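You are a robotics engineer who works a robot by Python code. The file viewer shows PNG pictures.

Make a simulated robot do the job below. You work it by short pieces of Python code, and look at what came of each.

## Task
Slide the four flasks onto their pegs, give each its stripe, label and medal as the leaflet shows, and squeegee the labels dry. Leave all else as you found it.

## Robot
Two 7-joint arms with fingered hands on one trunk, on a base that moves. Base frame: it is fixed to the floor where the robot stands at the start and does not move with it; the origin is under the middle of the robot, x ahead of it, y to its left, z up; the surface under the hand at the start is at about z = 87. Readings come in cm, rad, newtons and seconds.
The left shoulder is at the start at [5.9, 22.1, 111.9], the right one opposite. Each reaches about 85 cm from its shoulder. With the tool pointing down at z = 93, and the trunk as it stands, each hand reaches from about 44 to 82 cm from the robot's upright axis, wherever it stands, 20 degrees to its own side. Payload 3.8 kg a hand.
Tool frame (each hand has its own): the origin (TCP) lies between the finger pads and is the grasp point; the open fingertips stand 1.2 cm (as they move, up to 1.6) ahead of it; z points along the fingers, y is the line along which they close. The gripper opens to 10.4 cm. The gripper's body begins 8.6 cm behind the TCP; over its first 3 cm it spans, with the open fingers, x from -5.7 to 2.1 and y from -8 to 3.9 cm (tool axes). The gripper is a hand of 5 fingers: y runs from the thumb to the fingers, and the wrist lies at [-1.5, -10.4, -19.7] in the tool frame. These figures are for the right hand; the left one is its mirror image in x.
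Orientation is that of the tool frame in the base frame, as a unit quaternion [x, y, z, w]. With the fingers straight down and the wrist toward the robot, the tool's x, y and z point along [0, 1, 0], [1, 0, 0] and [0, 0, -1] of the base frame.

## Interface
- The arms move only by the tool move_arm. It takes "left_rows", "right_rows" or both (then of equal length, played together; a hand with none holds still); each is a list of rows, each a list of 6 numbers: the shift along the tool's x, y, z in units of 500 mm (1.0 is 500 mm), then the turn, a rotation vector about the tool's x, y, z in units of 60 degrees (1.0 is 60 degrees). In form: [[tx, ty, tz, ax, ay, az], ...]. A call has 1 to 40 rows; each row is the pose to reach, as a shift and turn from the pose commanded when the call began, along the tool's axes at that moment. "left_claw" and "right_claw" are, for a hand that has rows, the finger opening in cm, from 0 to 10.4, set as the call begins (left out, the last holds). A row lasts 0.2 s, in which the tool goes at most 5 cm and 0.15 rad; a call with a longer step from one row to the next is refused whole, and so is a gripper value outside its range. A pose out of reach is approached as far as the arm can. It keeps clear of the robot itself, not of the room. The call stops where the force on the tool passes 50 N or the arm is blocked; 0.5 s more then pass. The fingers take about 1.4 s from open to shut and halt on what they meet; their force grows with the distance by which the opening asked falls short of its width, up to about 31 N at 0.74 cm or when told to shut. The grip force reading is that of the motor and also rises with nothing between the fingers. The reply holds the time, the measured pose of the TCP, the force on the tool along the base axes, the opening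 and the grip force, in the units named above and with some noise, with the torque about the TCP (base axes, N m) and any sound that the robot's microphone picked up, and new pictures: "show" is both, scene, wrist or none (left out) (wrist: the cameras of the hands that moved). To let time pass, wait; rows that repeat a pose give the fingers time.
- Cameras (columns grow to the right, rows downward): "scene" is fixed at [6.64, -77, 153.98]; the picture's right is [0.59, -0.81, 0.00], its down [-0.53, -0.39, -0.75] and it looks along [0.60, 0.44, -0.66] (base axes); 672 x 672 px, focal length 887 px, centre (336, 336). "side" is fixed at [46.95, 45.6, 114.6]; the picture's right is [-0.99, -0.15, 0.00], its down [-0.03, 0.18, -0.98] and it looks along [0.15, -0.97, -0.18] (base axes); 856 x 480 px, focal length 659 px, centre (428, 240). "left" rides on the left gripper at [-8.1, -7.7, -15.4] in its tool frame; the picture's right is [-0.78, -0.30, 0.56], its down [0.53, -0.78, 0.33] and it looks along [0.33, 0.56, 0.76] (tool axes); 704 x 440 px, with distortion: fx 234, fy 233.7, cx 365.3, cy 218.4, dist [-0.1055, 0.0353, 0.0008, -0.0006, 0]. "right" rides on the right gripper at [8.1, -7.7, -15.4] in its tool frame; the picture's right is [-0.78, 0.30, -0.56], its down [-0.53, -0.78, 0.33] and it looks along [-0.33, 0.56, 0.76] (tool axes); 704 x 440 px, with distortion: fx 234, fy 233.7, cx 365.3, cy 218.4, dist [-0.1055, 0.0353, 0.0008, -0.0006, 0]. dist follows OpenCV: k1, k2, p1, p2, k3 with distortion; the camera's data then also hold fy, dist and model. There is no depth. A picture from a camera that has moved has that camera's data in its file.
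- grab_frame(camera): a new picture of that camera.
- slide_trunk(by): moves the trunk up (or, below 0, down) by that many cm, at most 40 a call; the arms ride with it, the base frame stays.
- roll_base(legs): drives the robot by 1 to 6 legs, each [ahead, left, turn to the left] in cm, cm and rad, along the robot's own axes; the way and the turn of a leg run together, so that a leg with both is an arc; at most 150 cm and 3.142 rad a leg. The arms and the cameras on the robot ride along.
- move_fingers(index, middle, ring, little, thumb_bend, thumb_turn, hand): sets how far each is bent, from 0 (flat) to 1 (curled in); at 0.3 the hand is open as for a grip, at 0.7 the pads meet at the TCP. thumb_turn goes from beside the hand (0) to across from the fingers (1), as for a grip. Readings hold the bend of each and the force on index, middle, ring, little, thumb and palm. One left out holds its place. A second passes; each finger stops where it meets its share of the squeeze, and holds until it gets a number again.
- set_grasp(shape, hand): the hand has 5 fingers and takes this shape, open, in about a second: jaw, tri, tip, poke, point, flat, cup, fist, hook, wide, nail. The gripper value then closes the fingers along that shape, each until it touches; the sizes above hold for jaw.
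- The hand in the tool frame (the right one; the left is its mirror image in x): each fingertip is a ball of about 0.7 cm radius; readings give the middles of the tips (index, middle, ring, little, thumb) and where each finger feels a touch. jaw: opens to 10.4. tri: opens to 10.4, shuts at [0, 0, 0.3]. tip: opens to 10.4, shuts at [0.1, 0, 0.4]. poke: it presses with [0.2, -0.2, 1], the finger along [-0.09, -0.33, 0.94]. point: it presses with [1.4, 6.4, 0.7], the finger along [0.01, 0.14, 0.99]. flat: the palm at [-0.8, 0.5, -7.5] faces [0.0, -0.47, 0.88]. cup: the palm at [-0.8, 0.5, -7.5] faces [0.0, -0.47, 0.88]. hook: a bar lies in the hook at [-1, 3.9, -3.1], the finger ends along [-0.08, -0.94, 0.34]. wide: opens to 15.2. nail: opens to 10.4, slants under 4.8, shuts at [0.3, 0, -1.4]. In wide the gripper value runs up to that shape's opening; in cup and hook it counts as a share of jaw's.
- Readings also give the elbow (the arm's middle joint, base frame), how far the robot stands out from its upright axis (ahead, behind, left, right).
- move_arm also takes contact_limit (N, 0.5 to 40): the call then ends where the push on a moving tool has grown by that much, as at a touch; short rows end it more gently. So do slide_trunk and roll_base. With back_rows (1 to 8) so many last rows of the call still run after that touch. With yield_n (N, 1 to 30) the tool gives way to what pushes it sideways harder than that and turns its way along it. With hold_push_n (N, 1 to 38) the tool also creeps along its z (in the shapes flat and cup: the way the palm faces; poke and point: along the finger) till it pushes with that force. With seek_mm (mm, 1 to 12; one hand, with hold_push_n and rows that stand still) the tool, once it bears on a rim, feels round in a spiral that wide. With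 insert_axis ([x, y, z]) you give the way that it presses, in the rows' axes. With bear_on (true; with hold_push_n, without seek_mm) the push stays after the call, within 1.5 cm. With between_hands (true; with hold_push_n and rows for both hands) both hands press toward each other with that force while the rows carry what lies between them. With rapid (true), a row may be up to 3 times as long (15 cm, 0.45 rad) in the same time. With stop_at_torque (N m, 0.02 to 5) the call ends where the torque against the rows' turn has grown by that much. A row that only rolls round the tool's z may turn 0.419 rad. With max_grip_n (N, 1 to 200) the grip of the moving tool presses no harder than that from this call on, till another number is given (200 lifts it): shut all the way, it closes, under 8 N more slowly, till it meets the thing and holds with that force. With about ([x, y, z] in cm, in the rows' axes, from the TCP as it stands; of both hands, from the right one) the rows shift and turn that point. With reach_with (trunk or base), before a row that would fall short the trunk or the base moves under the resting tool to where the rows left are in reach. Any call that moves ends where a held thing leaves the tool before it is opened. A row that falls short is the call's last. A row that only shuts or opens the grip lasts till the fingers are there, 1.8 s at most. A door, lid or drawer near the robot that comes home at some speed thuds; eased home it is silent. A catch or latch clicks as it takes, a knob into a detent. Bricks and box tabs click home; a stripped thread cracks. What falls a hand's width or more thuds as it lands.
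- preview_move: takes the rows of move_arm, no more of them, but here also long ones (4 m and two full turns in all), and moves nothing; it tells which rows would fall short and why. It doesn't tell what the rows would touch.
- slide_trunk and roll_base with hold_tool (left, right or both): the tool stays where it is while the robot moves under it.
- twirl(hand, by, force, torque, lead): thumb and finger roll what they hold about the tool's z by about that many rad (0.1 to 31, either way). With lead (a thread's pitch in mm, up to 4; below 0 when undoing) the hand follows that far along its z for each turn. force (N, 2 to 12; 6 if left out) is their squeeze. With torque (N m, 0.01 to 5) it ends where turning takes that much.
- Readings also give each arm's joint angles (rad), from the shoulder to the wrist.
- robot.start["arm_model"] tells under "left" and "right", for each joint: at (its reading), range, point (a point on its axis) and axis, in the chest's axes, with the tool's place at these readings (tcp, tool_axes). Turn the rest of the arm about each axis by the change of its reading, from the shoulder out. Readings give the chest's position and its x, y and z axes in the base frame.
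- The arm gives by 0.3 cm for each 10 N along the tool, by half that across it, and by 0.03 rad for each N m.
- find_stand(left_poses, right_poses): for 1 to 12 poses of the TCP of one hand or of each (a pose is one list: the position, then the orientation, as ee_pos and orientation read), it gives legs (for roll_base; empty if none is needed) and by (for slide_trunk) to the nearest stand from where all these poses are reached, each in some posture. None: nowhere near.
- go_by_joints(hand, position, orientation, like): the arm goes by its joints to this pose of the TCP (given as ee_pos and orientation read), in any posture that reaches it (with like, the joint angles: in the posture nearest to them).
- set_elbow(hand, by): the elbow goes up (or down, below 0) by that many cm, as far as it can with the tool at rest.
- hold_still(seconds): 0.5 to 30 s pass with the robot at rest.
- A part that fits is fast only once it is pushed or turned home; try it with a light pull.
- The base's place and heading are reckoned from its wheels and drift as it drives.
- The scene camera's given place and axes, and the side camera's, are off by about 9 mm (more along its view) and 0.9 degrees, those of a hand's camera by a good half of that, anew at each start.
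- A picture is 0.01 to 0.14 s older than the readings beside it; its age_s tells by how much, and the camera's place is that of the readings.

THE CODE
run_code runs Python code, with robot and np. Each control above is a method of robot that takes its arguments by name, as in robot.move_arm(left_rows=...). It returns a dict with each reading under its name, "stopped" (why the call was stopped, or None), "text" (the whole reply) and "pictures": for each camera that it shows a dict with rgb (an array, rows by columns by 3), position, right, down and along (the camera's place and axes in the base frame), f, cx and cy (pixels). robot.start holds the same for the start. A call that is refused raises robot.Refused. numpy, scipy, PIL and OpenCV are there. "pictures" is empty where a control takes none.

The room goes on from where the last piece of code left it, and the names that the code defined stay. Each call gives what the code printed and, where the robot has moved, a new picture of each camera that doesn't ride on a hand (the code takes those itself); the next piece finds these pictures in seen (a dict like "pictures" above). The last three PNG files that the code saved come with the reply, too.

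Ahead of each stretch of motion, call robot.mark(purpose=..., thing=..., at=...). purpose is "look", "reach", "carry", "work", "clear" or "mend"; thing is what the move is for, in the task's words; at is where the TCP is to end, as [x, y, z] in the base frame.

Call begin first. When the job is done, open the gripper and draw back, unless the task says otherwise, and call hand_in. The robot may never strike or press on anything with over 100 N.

Request:
begin()

```text
The code runs in /workdir/runs/start0.
clock: 0.0
left_ee_pos: [59.67, -2.08, 107.55]
left_orientation: [0.707, 0.707, 0.0, 0.0]
left_wrist_force: [-0.2, -0.1, -0.1]
left_wrist_torque: [-0.02, -0.02, -0.04]
left_grip_width: 10.37
left_gripper_force: 0.0
left_shape: jaw
left_bend: [0.3, 0.3, 0.3, 0.3, 0.3, 0.97]
left_finger forces: [0.1, 0.0, 0.1, 0.1, 0.0, 0.0]
left_fingertips: [[-0.59, 5.7, 0.2], [1.1, 5.93, 0.39], [2.79, 6.03, -0.01], [4.29, 5.73, -1.95], [-0.01, -5.88, 0.17]]
left_joint angles: [1.539, 0.07, -0.82, 1.405, 0.571, -1.859, 0.831]
left_elbow: [35.12, 22.15, 108.09]
right_ee_pos: [34.0, -40.59, 102.04]
right_orientation: [0.708, 0.707, 0.0, 0.0]
right_wrist_force: [0.9, 0.0, -0.3]
right_wrist_torque: [0.0, 0.0, 0.01]
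right_grip_width: 10.33
right_gripper_force: 0.0
right_shape: jaw
right_bend: [0.3, 0.3, 0.3, 0.3, 0.3, 0.97]
right_finger forces: [0.0, 0.1, 0.1, 0.0, 0.0, 0.1]
right_fingertips: [[0.65, 5.75, 0.3], [-1.08, 5.93, 0.42], [-2.82, 5.88, -0.04], [-4.29, 5.68, -1.85], [0.05, -5.97, 0.2]]
right_joint angles: [1.056, 2.449, -0.82, 2.395, 2.028, -0.726, 0.129]
right_elbow: [-9.2, -42.37, 126.74]
trunk travel left (down, up): [-20.0, 25.6]
robot x, y, heading: [-0.07, -0.38, 0.004]
stands out: [67.2, 31.6, 30.0, 49.2]
chest position: [1.99, -0.01, 112.61]
chest axes: [[0.9851, 0.0, -0.1721], [0.0, 1.0, 0.0001], [0.1721, -0.0001, 0.9851]]
at 0 s; pictures: scene, side
```

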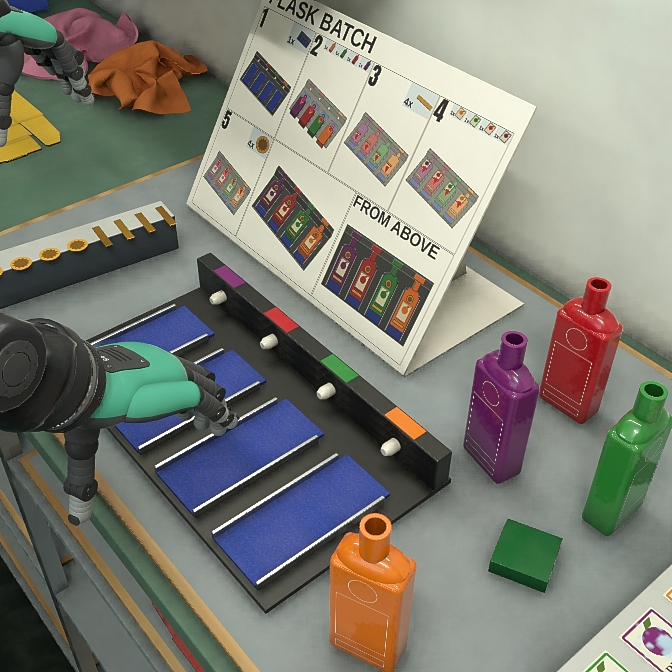

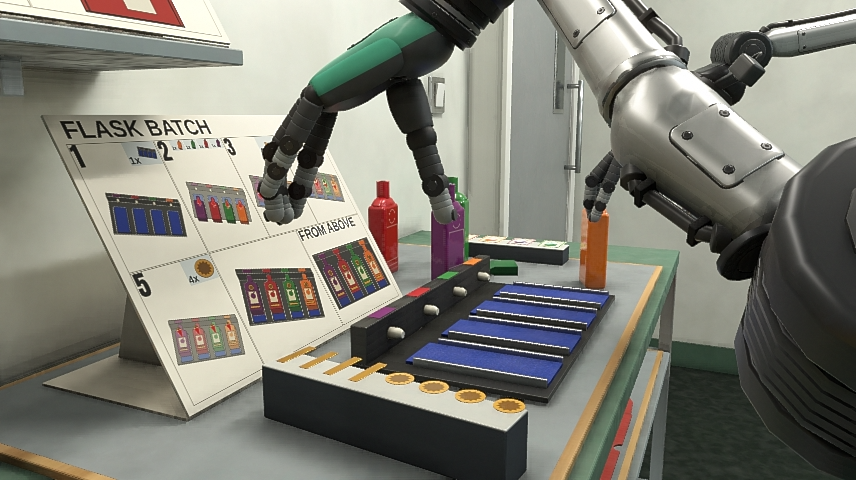

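```python
import numpy as np, cv2
from PIL import Image
print(robot.start.keys())
print(robot.start['arm_model'])
P={}
for c in ['scene','side','left','right']:
    r=robot.grab_frame(camera=c)
    print(r.keys() if c=='scene' else '')
    p=r['pictures'][c]; P[c]=p
    print(c,{k:v for k,v in p.items() if k!='rgb'})
    Image.fromarray(p['rgb']).save(f'{c}0.png')
for c in ['left','right']:
    Image.fromarray(P[c]['rgb']).resize((1408,880),Image.LANCZOS).save(f'{c}0b.png')
Image.fromarray(P['scene']['rgb']).crop((180,0,540,380)).resize((1440,1520),Image.LANCZOS).save('leaf.png')
```

```text
dict_keys(['stopped', 'text', 'clock', 'left_ee_pos', 'left_orientation', 'left_wrist_force', 'left_wrist_torque', 'left_grip_width', 'left_gripper_force', 'left_shape', 'left_bend', 'left_finger forces', 'left_fingertips', 'left_joint angles', 'left_elbow', 'right_ee_pos', 'right_orientation', 'right_wrist_force', 'right_wrist_torque', 'right_grip_width', 'right_gripper_force', 'right_shape', 'right_bend', 'right_finger forces', 'right_fingertips', 'right_joint angles', 'right_elbow', 'trunk travel left (down, up)', 'robot x, y, heading', 'stands out', 'chest position', 'chest axes', 'pictures', 'arm_model'])
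{'left': {'at': [1.53973, 0.07051, -0.81961, 1.40551, 0.57142, -1.85843, 0.83025], 'range': [[-1.15192, 2.96706], [-0.40143, 2.56563], [-2.56563, 2.56563], [0.03491, 2.51327], [-2.86234, 2.86234], [-2.00713, 2.00713], [-3.00197, 3.00197]], 'point': [[3.97, 15.22, 0.02], [3.97, 22.12, 0.02], [12.71, 22.74, -0.25], [33.3, 22.02, 1.13], [38.65, 15.16, 7.71], [43.9, -0.62, 22.57], [47.92, -0.61, 18.81]], 'axis': [[0.0, -1.0, 0.0001], [0.0309, 0.0001, 0.9995], [-0.997, -0.0705, 0.0309], [0.0255, -0.6809, -0.7319], [-0.2356, 0.7074, -0.6664], [-0.5039, -0.6752, -0.5386], [-0.73, -0.0004, 0.6835]], 'slides': [False, False, False, False, False, False, False], 'tcp': [57.58, -2.11, 4.93], 'tool_axes': [[-0.0008, 1.0, -0.0003], [0.9852, 0.0008, 0.1717], [0.1717, -0.0001, -0.9852]]}, 'right': {'at': [1.0561, 2.44922, -0.82065, 2.39459, 2.02807, -0.72536, 0.12985], 'range': [[-1.15192, 2.96706], [-0.40143, 2.56563], [-2.56563, 2.56563], [0.03491, 2.51327], [-2.86234, 2.86234], [-2.00713, 2.00713], [-3.00197, 3.00197]], 'point': [[3.97, -15.2, 0.02], [3.97, -22.1, 0.02], [-1.9, -27.69, 3.34], [-13.4, -42.41, 12.16], [-2.69, -44.01, 13.39], [19.52, -42.1, 12.7], [23.54, -42.1, 8.94]], 'axis': [[0.0, -1.0, 0.0001], [-0.4921, -0.0001, -0.8706], [-0.6701, -0.6384, 0.3788], [-0.0189, 0.5248, 0.851], [0.9958, 0.0858, -0.0308], [0.0884, -0.9916, 0.0946], [0.7303, -0.0001, -0.6831]], 'slides': [False, False, False, False, False, False, False], 'tcp': [33.21, -40.6, -4.93], 'tool_axes': [[0.0001, 1.0, 0.0], [0.9851, -0.0001, 0.1721], [0.1721, 0.0, -0.9851]]}}
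dict_keys(['stopped', 'text', 'taken', 'pictures'])
scene {'position': array([  6.64, -77.  , 153.98]), 'right': array([ 0.5911, -0.8066,  0.    ]), 'down': array([-0.5342, -0.3914, -0.7493]), 'along': array([ 0.6044,  0.4429, -0.6622]), 'f': 886.7, 'cx': 336.0, 'cy': 336.0, 'age_s': 0.104}

side {'position': array([ 46.95,  45.6 , 114.6 ]), 'right': array([-0.9884, -0.1521,  0.    ]), 'down': array([-0.0279,  0.1815, -0.983 ]), 'along': array([ 0.1495, -0.9716, -0.1836]), 'f': 659.4, 'cx': 428.0, 'cy': 240.0, 'age_s': 0.108}

left {'position': array([ 52.01, -10.38, 123.01]), 'right': array([-0.2958, -0.7772, -0.5554]), 'down': array([-0.7771,  0.5339, -0.3334]), 'along': array([ 0.5556,  0.333 , -0.7619]), 'f': 234.0, 'cx': 365.3, 'cy': 218.4, 'fy': 233.7, 'dist': array([-0.1055,  0.0353,  0.0008, -0.0006,  0.    ]), 'model': 'radial', 'age_s': 0.024}

right {'position': array([ 26.15, -32.44, 117.28]), 'right': array([ 0.2964, -0.776 ,  0.5566]), 'down': array([-0.7769, -0.5349, -0.3321]), 'along': array([ 0.5555, -0.334 , -0.7615]), 'f': 234.0, 'cx': 365.3, 'cy': 218.4, 'fy': 233.7, 'dist': array([-0.1055,  0.0353,  0.0008, -0.0006,  0.    ]), 'model': 'radial', 'age_s': 0.024}
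at 0 s; pictures: left0b.png, right0b.png, leaf.png
```

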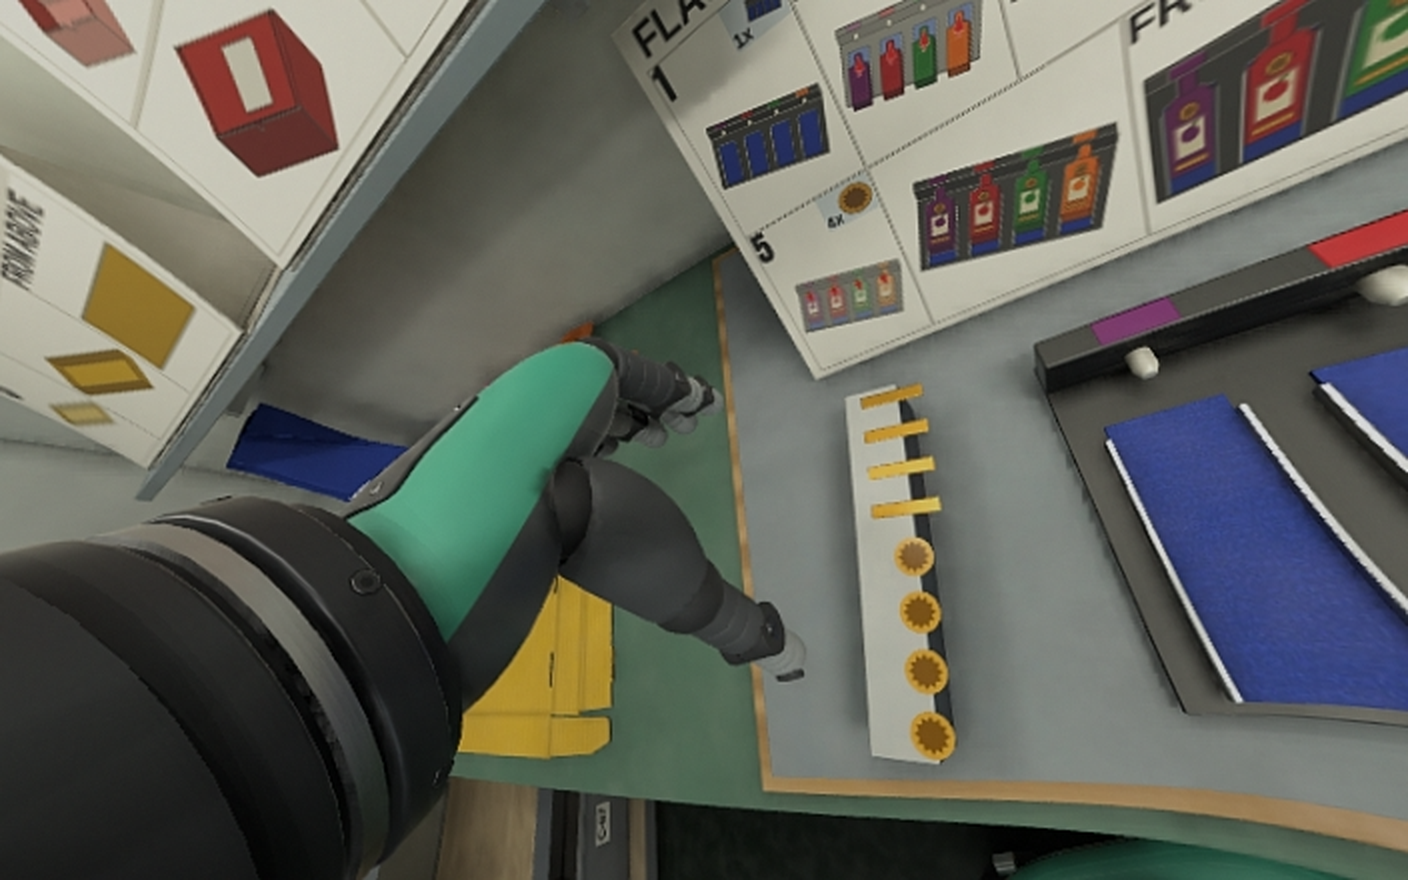

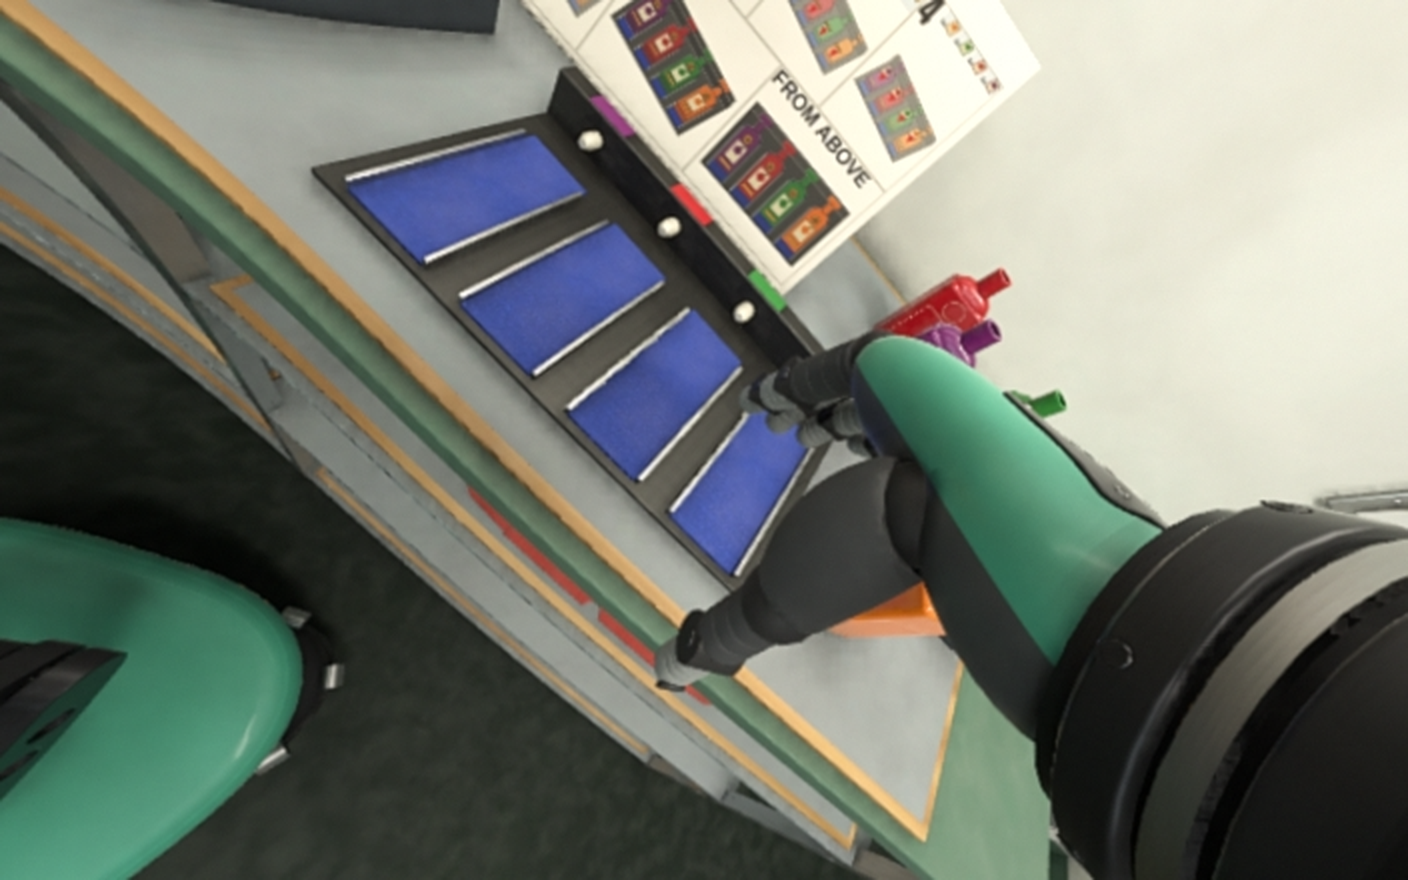

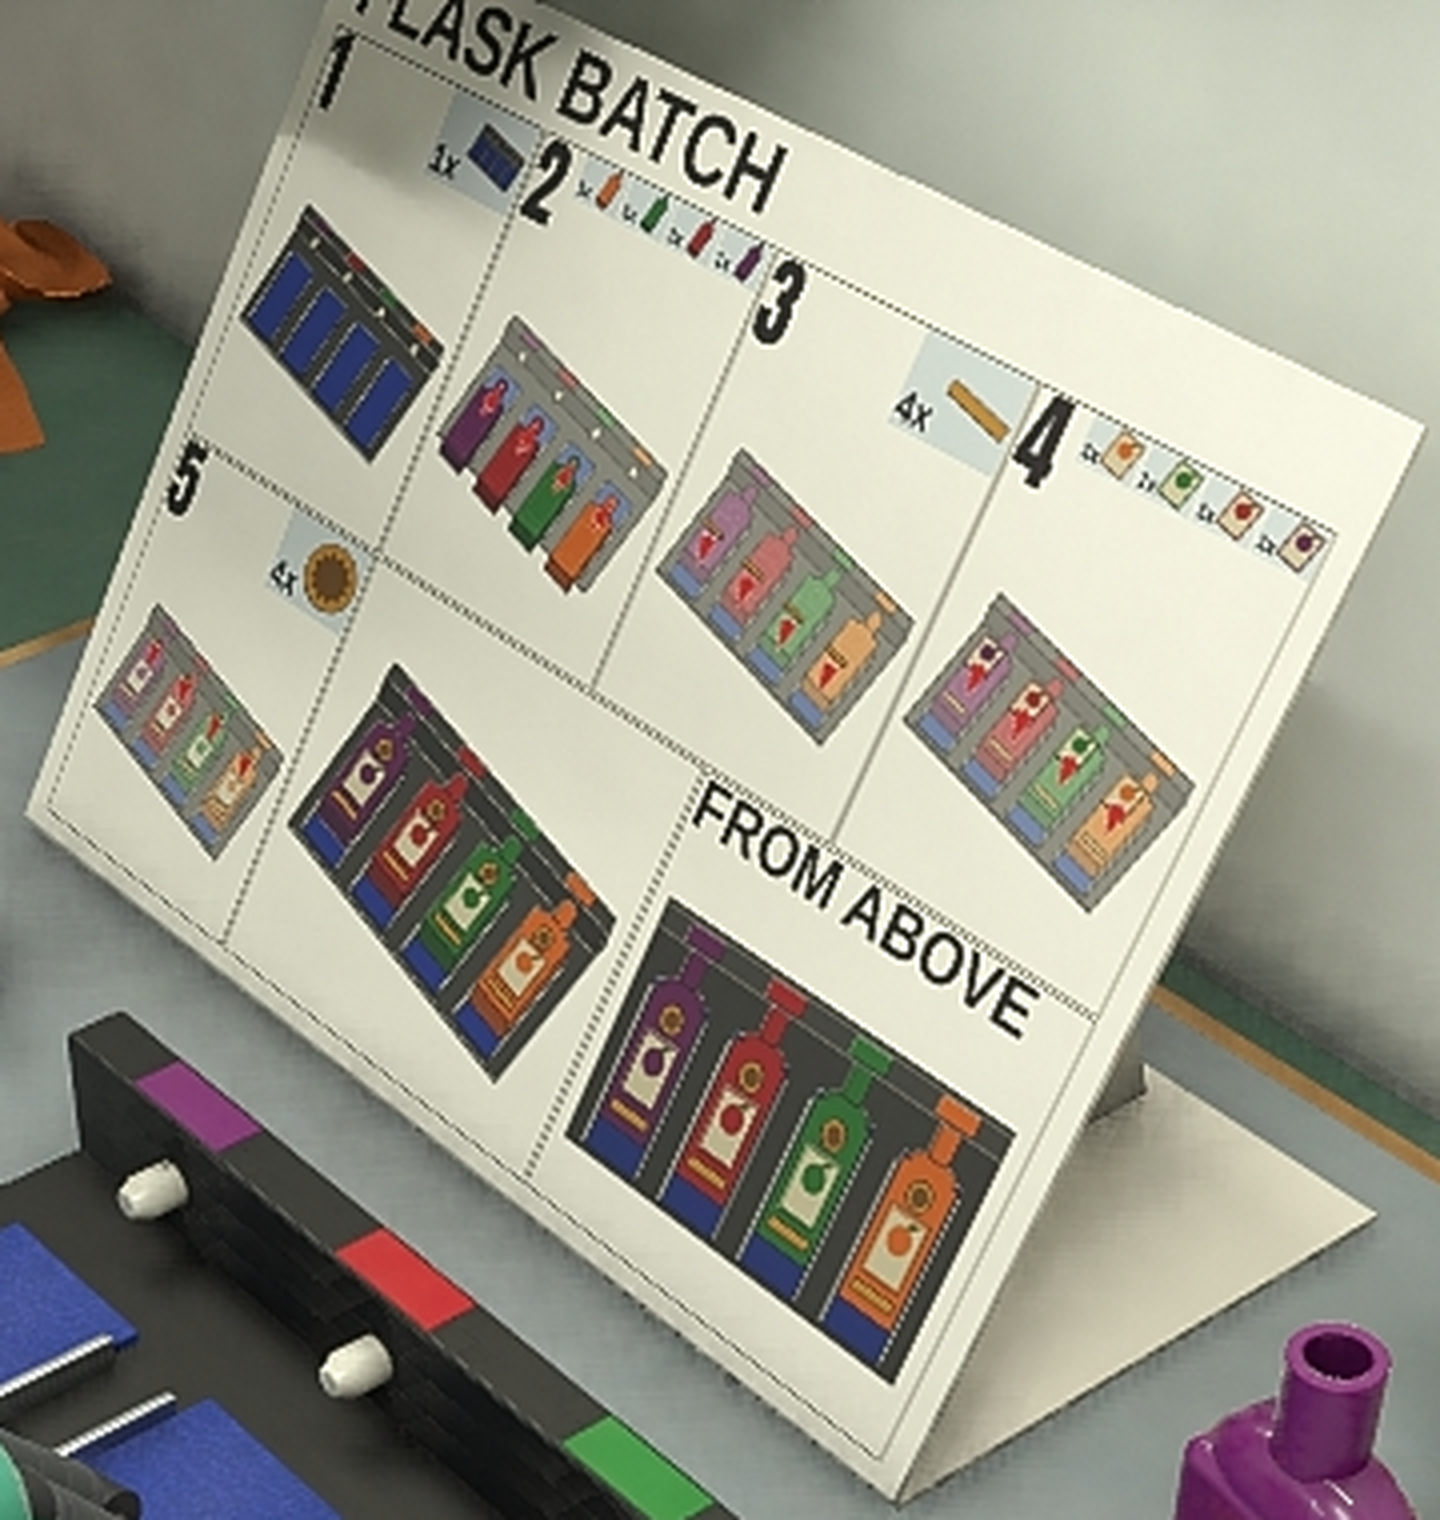

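```python
def avg(cam,n=6):
    ims=[robot.grab_frame(camera=cam)['pictures'][cam] for _ in range(n)]
    p=dict(ims[0]); p['rgb']=np.mean([i['rgb'].astype(float) for i in ims],0).round().astype(np.uint8); return p
for c in P: P[c]=avg(c)
P0=dict(P)
def crop(p,box,s,name,grid=0):
    im=Image.fromarray(p['rgb'] if isinstance(p,dict) else p).crop(box); im=im.resize((int(im.width*s),int(im.height*s)),Image.BICUBIC)
    if grid:
        from PIL import ImageDraw
        d=ImageDraw.Draw(im)
        for x in range((box[0]//grid+1)*grid,box[2],grid):
            d.line([( (x-box[0]+.5)*s,0),((x-box[0]+.5)*s,8)],fill=(255,255,0)); d.text(((x-box[0]+.5)*s+2,8),str(x),fill=(255,255,0))
        for y in range((box[1]//grid+1)*grid,box[3],grid):
            d.line([(0,(y-box[1]+.5)*s),(8,(y-box[1]+.5)*s)],fill=(255,255,0)); d.text((10,(y-box[1]+.5)*s-4),str(y),fill=(255,255,0))
    im.save(name)
crop(P['scene'],(312,260,672,672),3.5,'a.png',20)
crop(P['side'],(240,160,680,480),3.3,'b.png',20)
crop(P['side'],(40,110,400,420),4,'c.png',20)
```

```text
at 0 s; pictures: a.png, b.png, c.png
```

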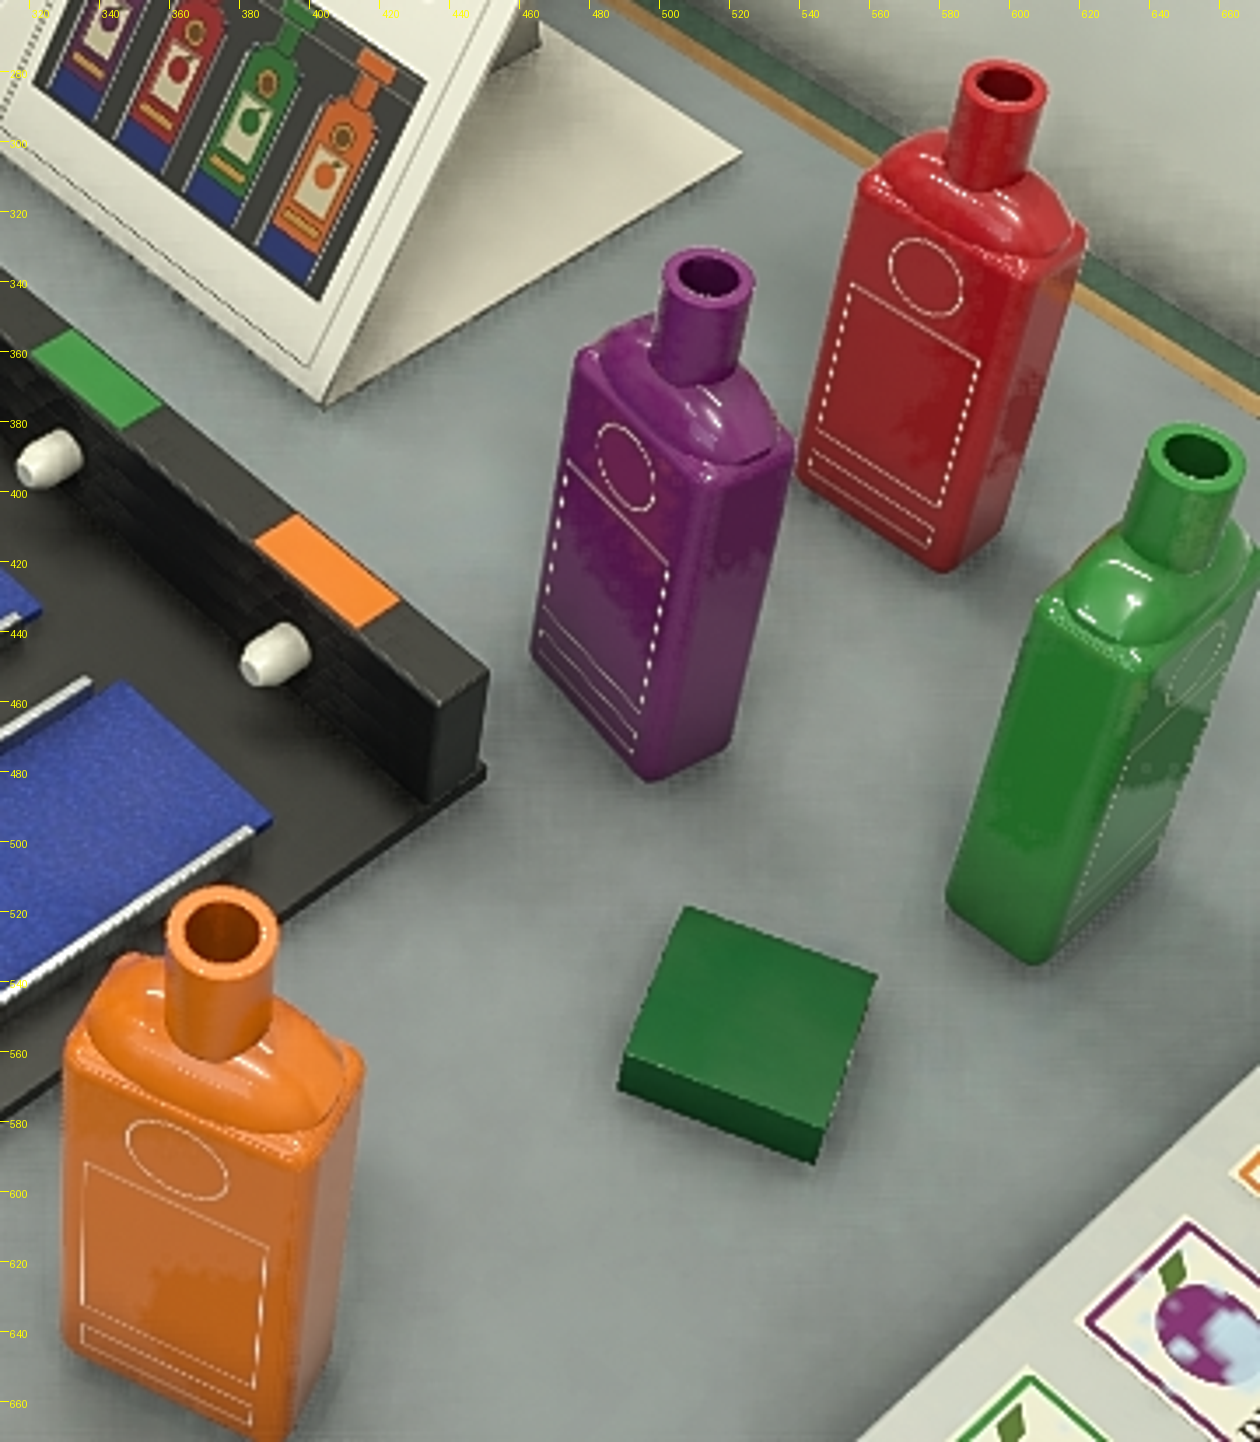

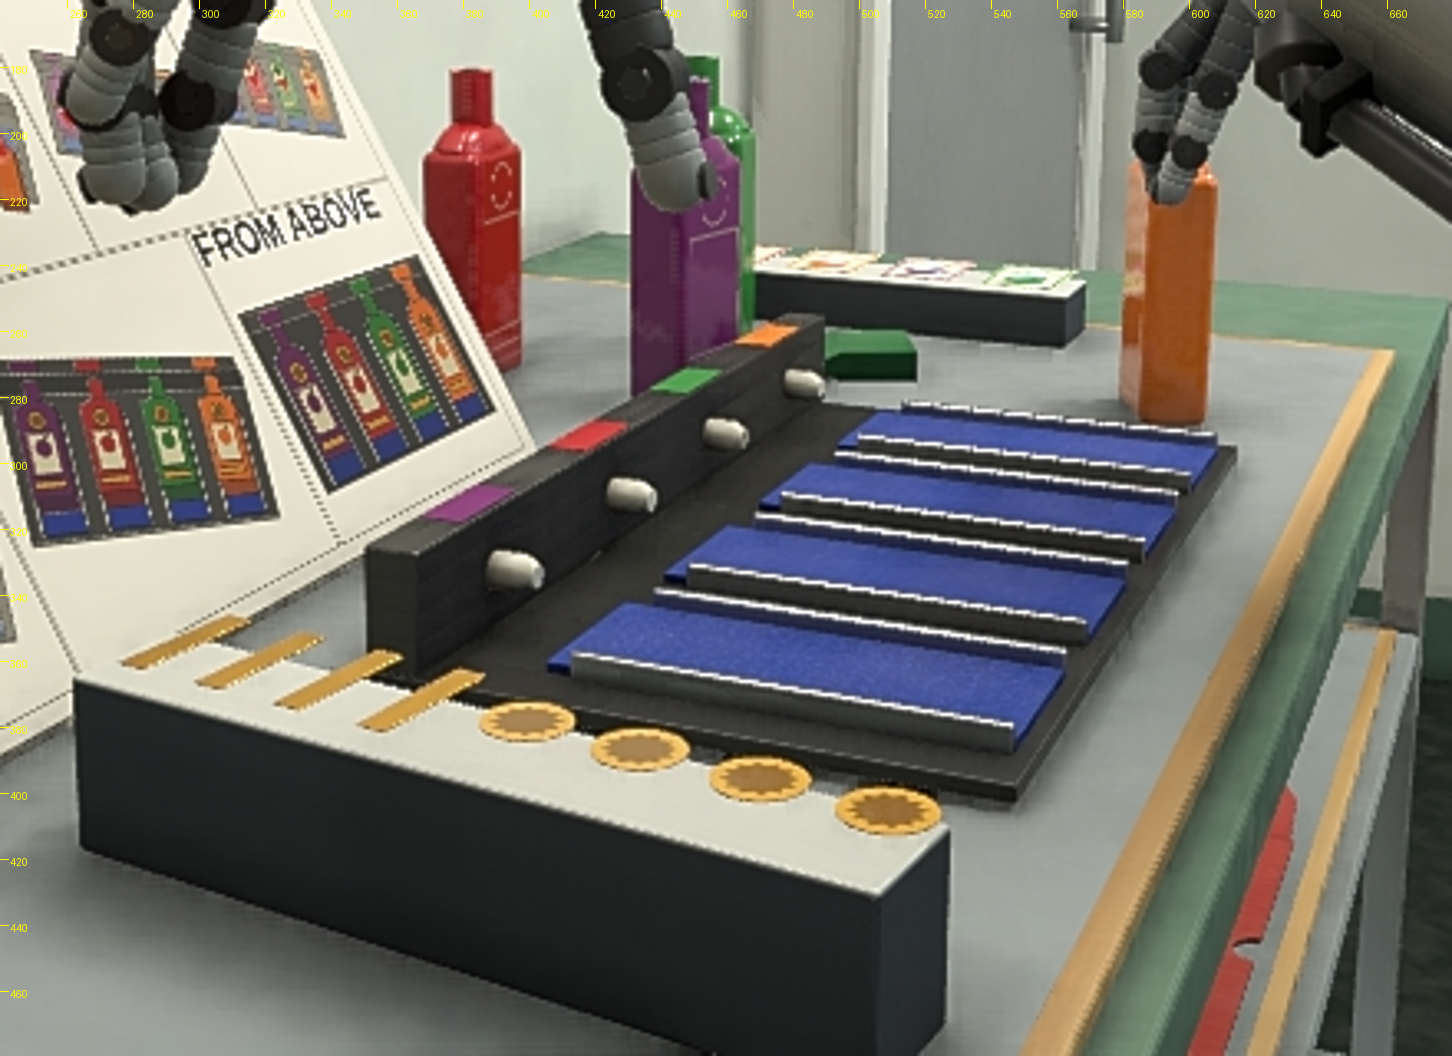

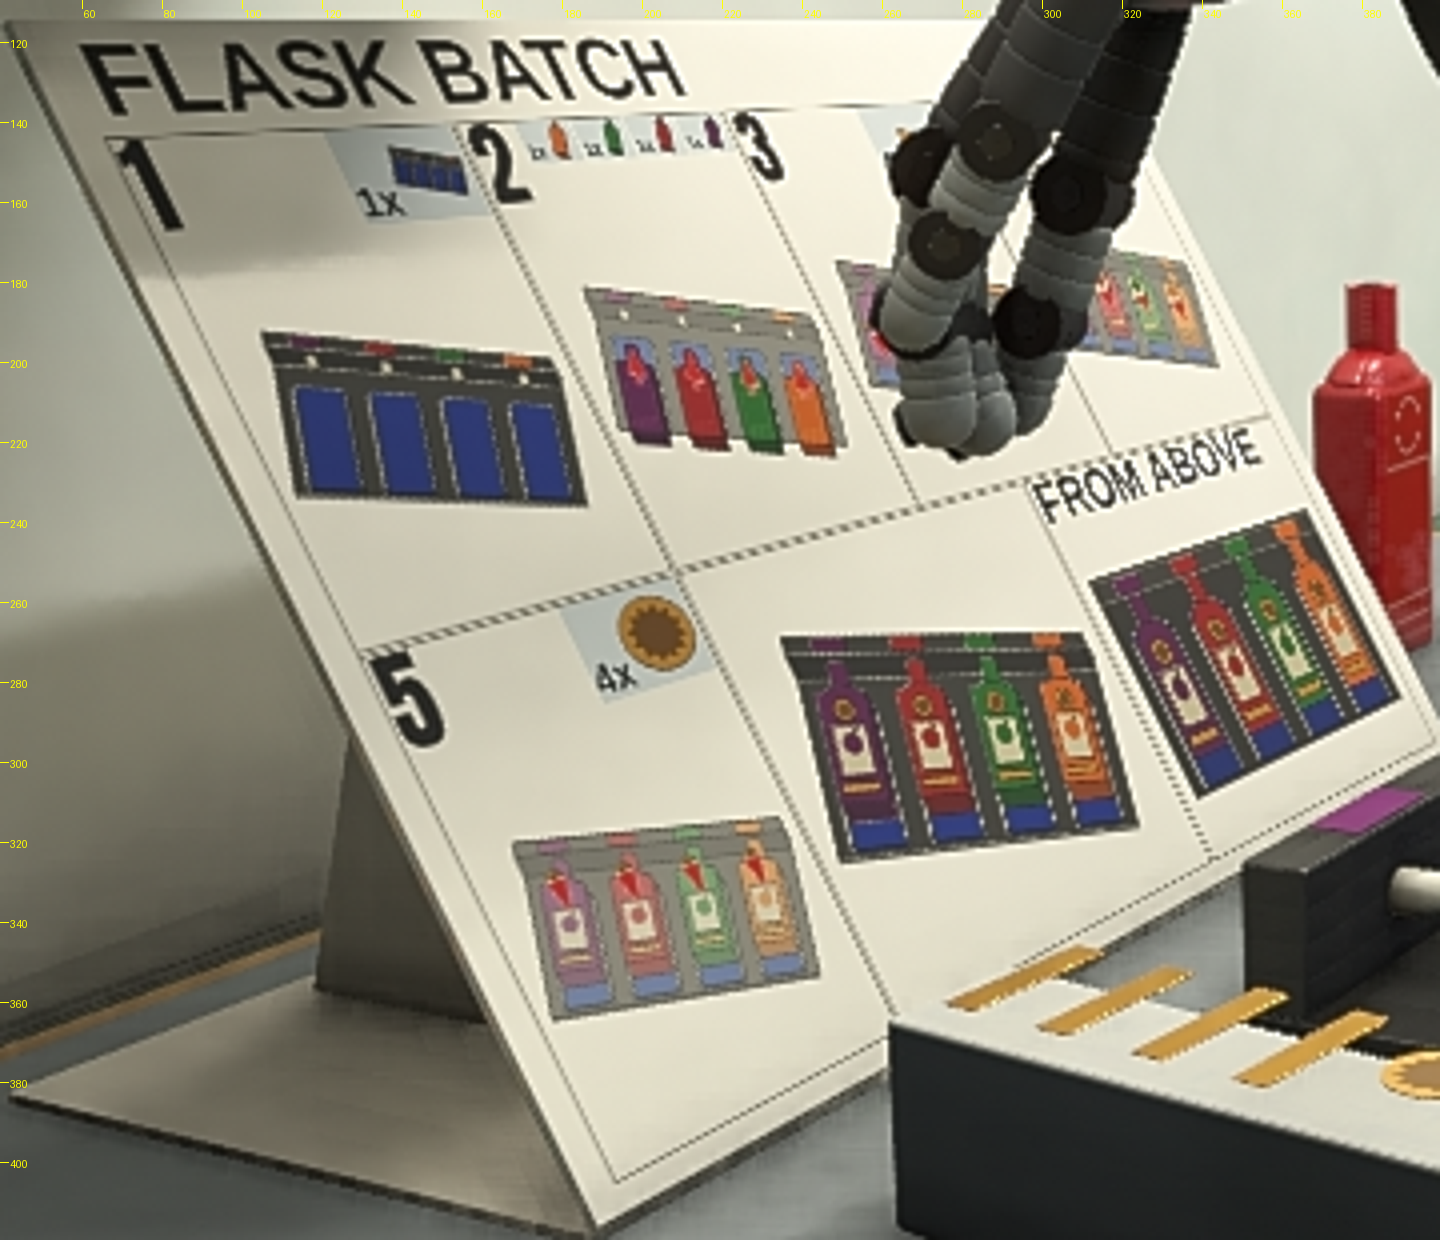

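```python
from scipy.spatial.transform import Rotation as Rot
def camR(p): return np.array([p['right'],p['down'],p['along']],float)
def Kof(p): return np.array([[p['f'],0,p['cx']],[0,p.get('fy',p['f']),p['cy']],[0,0,1.]])
def ray(p,uv):
    uv=np.array(uv,float).reshape(-1,1,2)
    if 'dist' in p:
        n=cv2.undistortPointsIter(uv,Kof(p),np.array(p['dist'],float),None,None,(cv2.TERM_CRITERIA_COUNT|cv2.TERM_CRITERIA_EPS,100,1e-10)).reshape(-1,2)
    else: n=(uv.reshape(-1,2)-[p['cx'],p['cy']])/p['f']
    d=np.c_[n,np.ones(len(n))]@camR(p); return d/np.linalg.norm(d,axis=1,keepdims=True)
def onz(p,uv,z):
    d=ray(p,uv); o=np.array(p['position'],float); t=(z-o[2])/d[:,2]; X=o+d*t[:,None]; return X[0] if len(X)==1 else X
def proj(p,X):
    X=np.array(X,float).reshape(-1,3); c=(X-p['position'])@camR(p).T; n=c[:,:2]/c[:,2:]
    if 'dist' in p:
        k1,k2,p1,p2,k3=p['dist']; x,y=n.T; r2=x*x+y*y; g=1+k1*r2+k2*r2*r2+k3*r2**3
        n=np.c_[x*g+2*p1*x*y+p2*(r2+2*x*x), y*g+p1*(r2+2*y*y)+2*p2*x*y]
    u=n*[p['f'],p.get('fy',p['f'])]+[p['cx'],p['cy']]; return u[0] if len(u)==1 else u
def tri(*obs):
    A=np.zeros((3,3));b=np.zeros(3)
    for p,uv in obs:
        d=ray(p,uv)[0]; M=np.eye(3)-np.outer(d,d); A+=M; b+=M@p['position']
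    X=np.linalg.solve(A,b); return X,[np.round(proj(p,X)-uv,1) for p,uv in obs]
np.set_printoptions(precision=2,suppress=True,linewidth=150)
crop(P['scene'],(0,180,340,480),4.2,'a.png',20)
crop(P['scene'],(130,340,470,640),4.2,'b.png',20)
crop(P['left'],(400,80,704,400),4.5,'c.png',20)
```

```text
at 0 s; pictures: a.png, b.png, c.png
```

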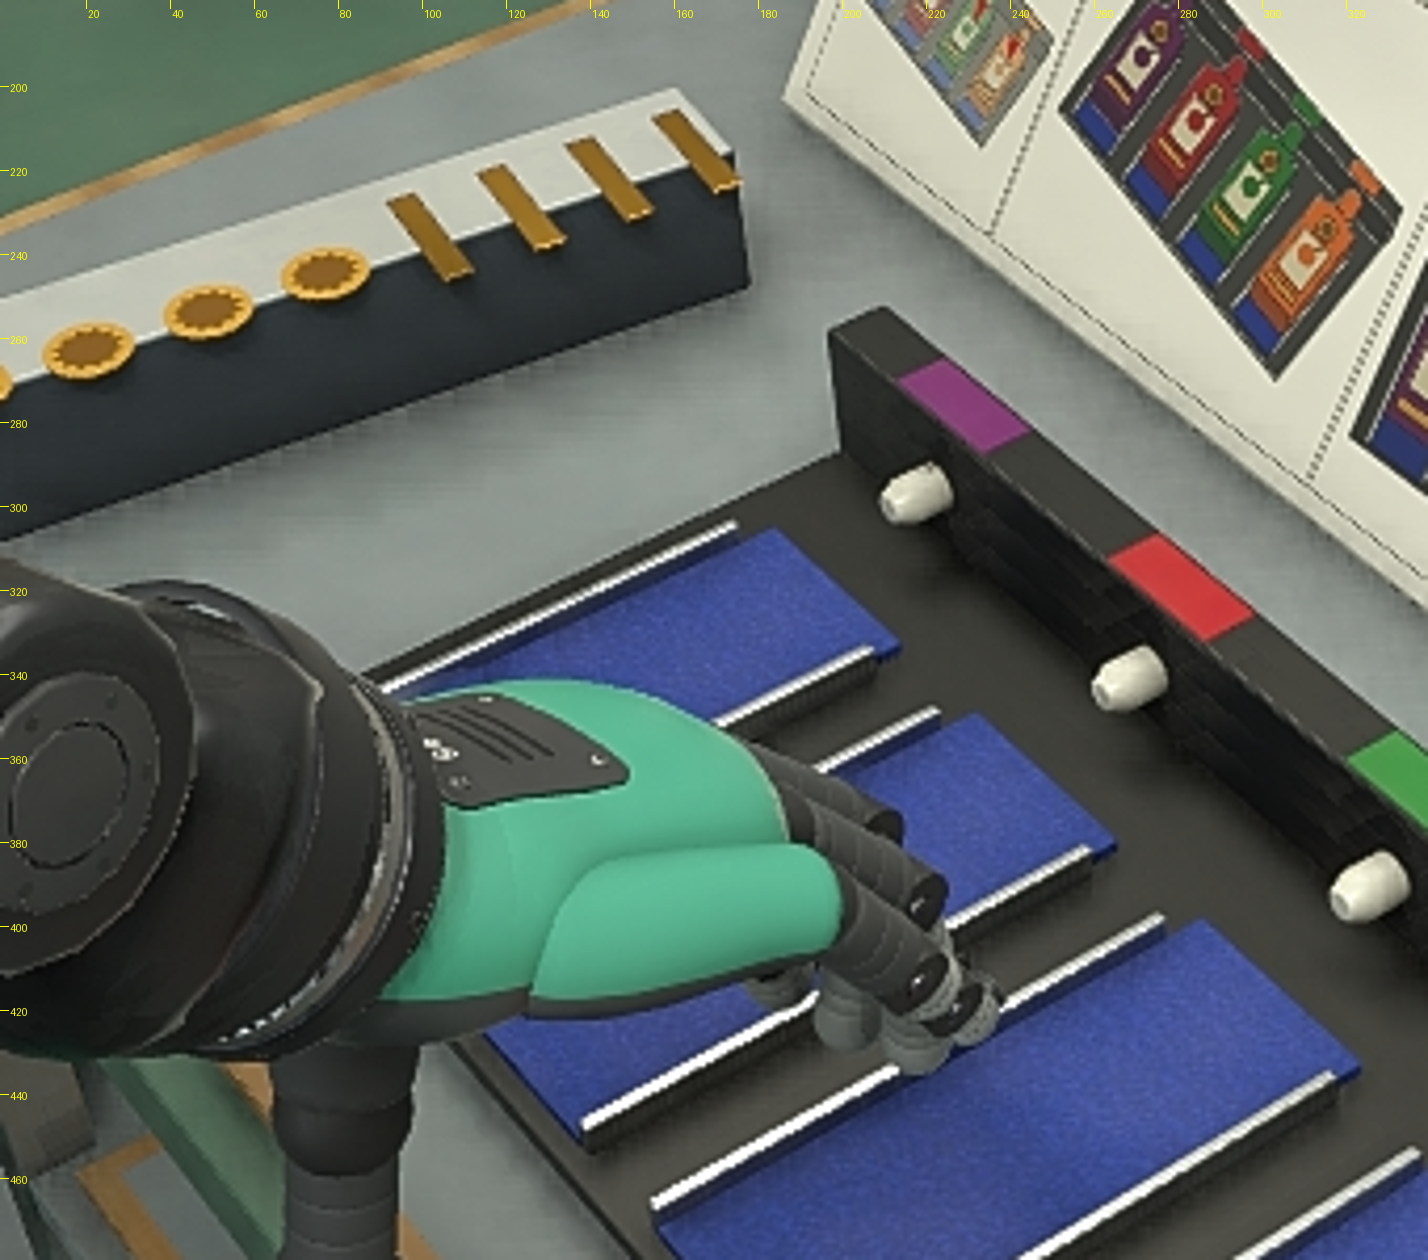

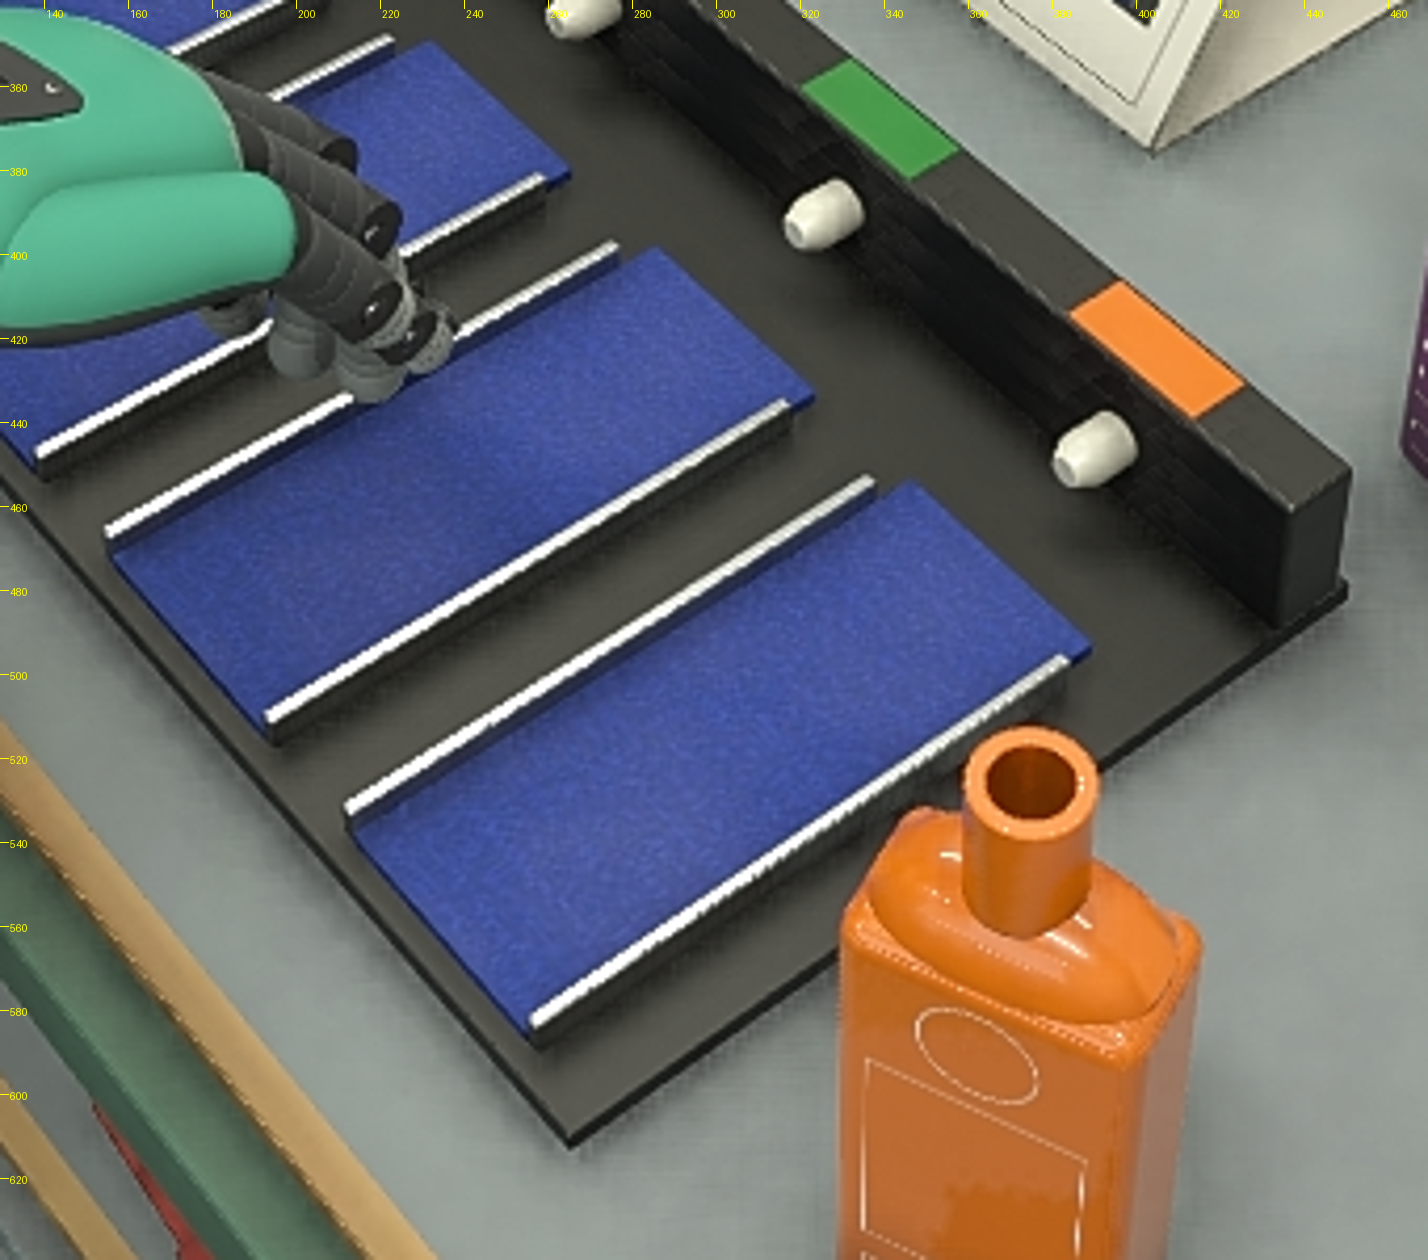

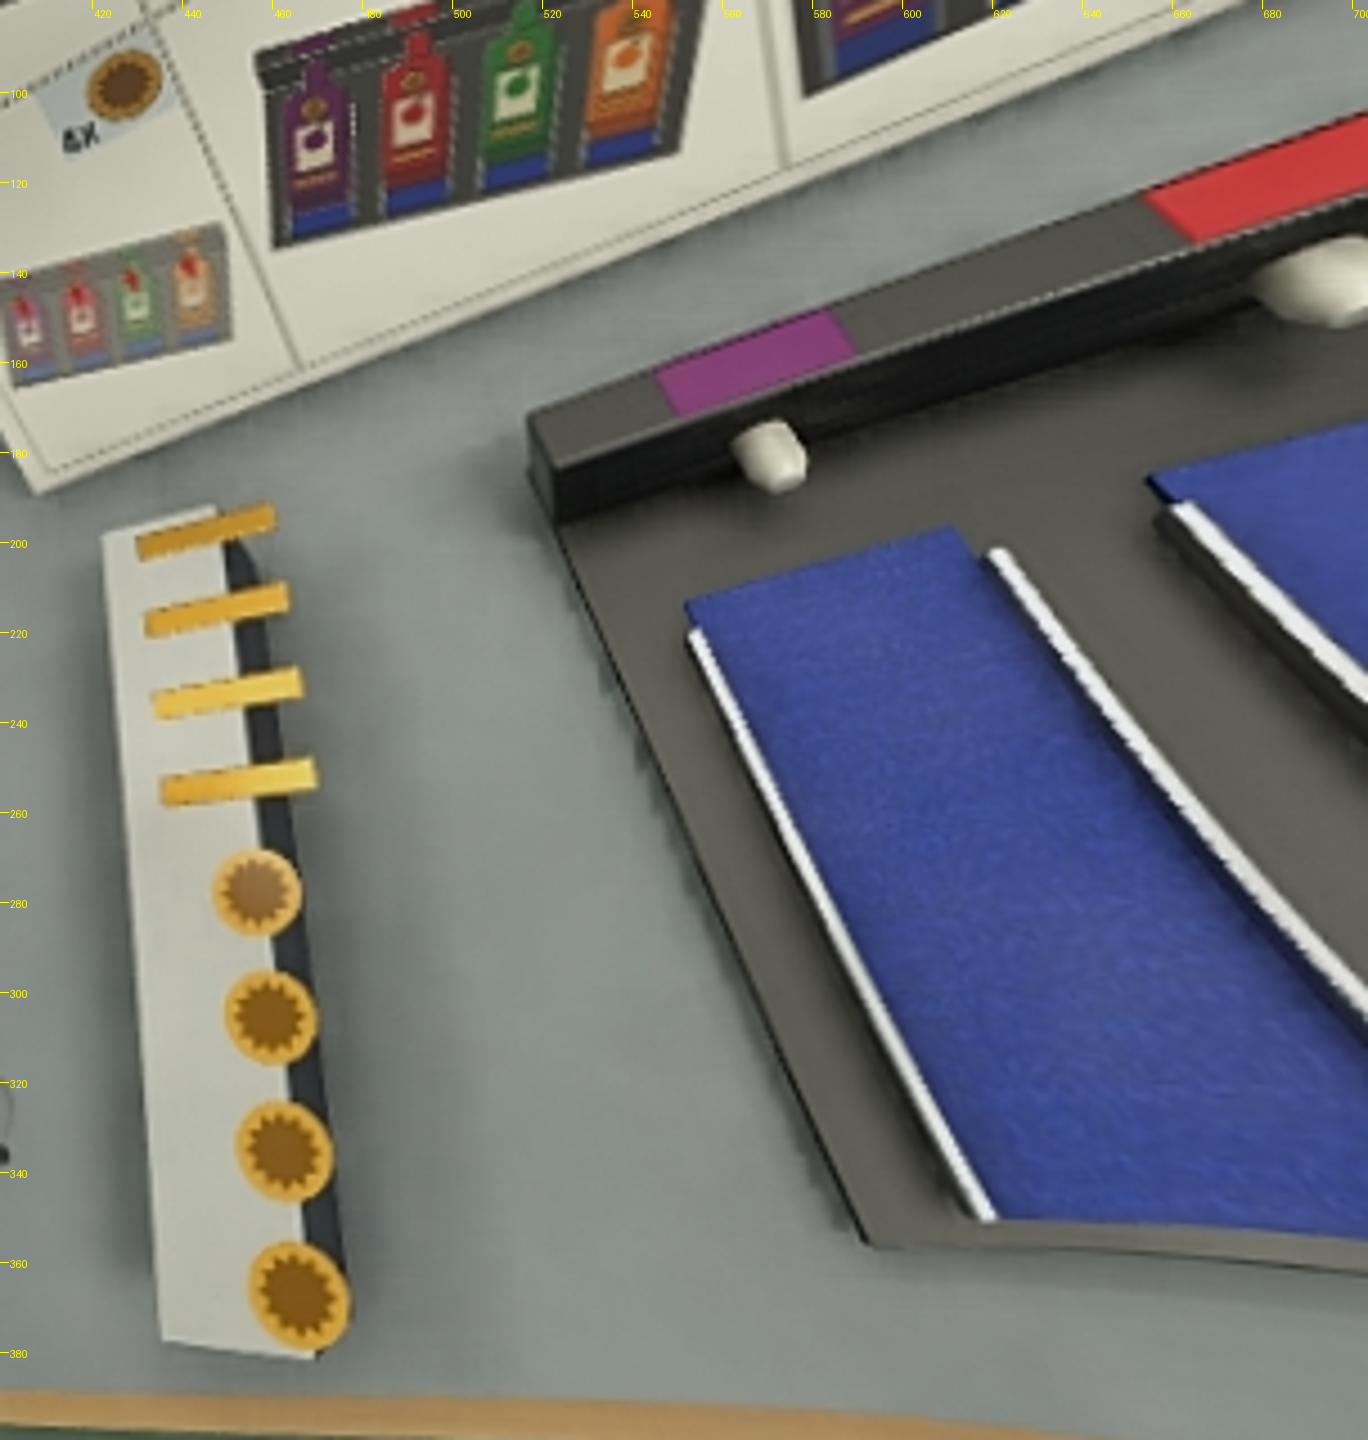

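```python
crop(P['right'],(140,0,440,310),4.6,'a.png',20)
crop(P['side'],(420,170,680,310),5.5,'b.png',10)
crop(P['scene'],(540,540,672,672),8,'c.png',10)
```

```text
at 0 s; pictures: a.png, b.png, c.png
```

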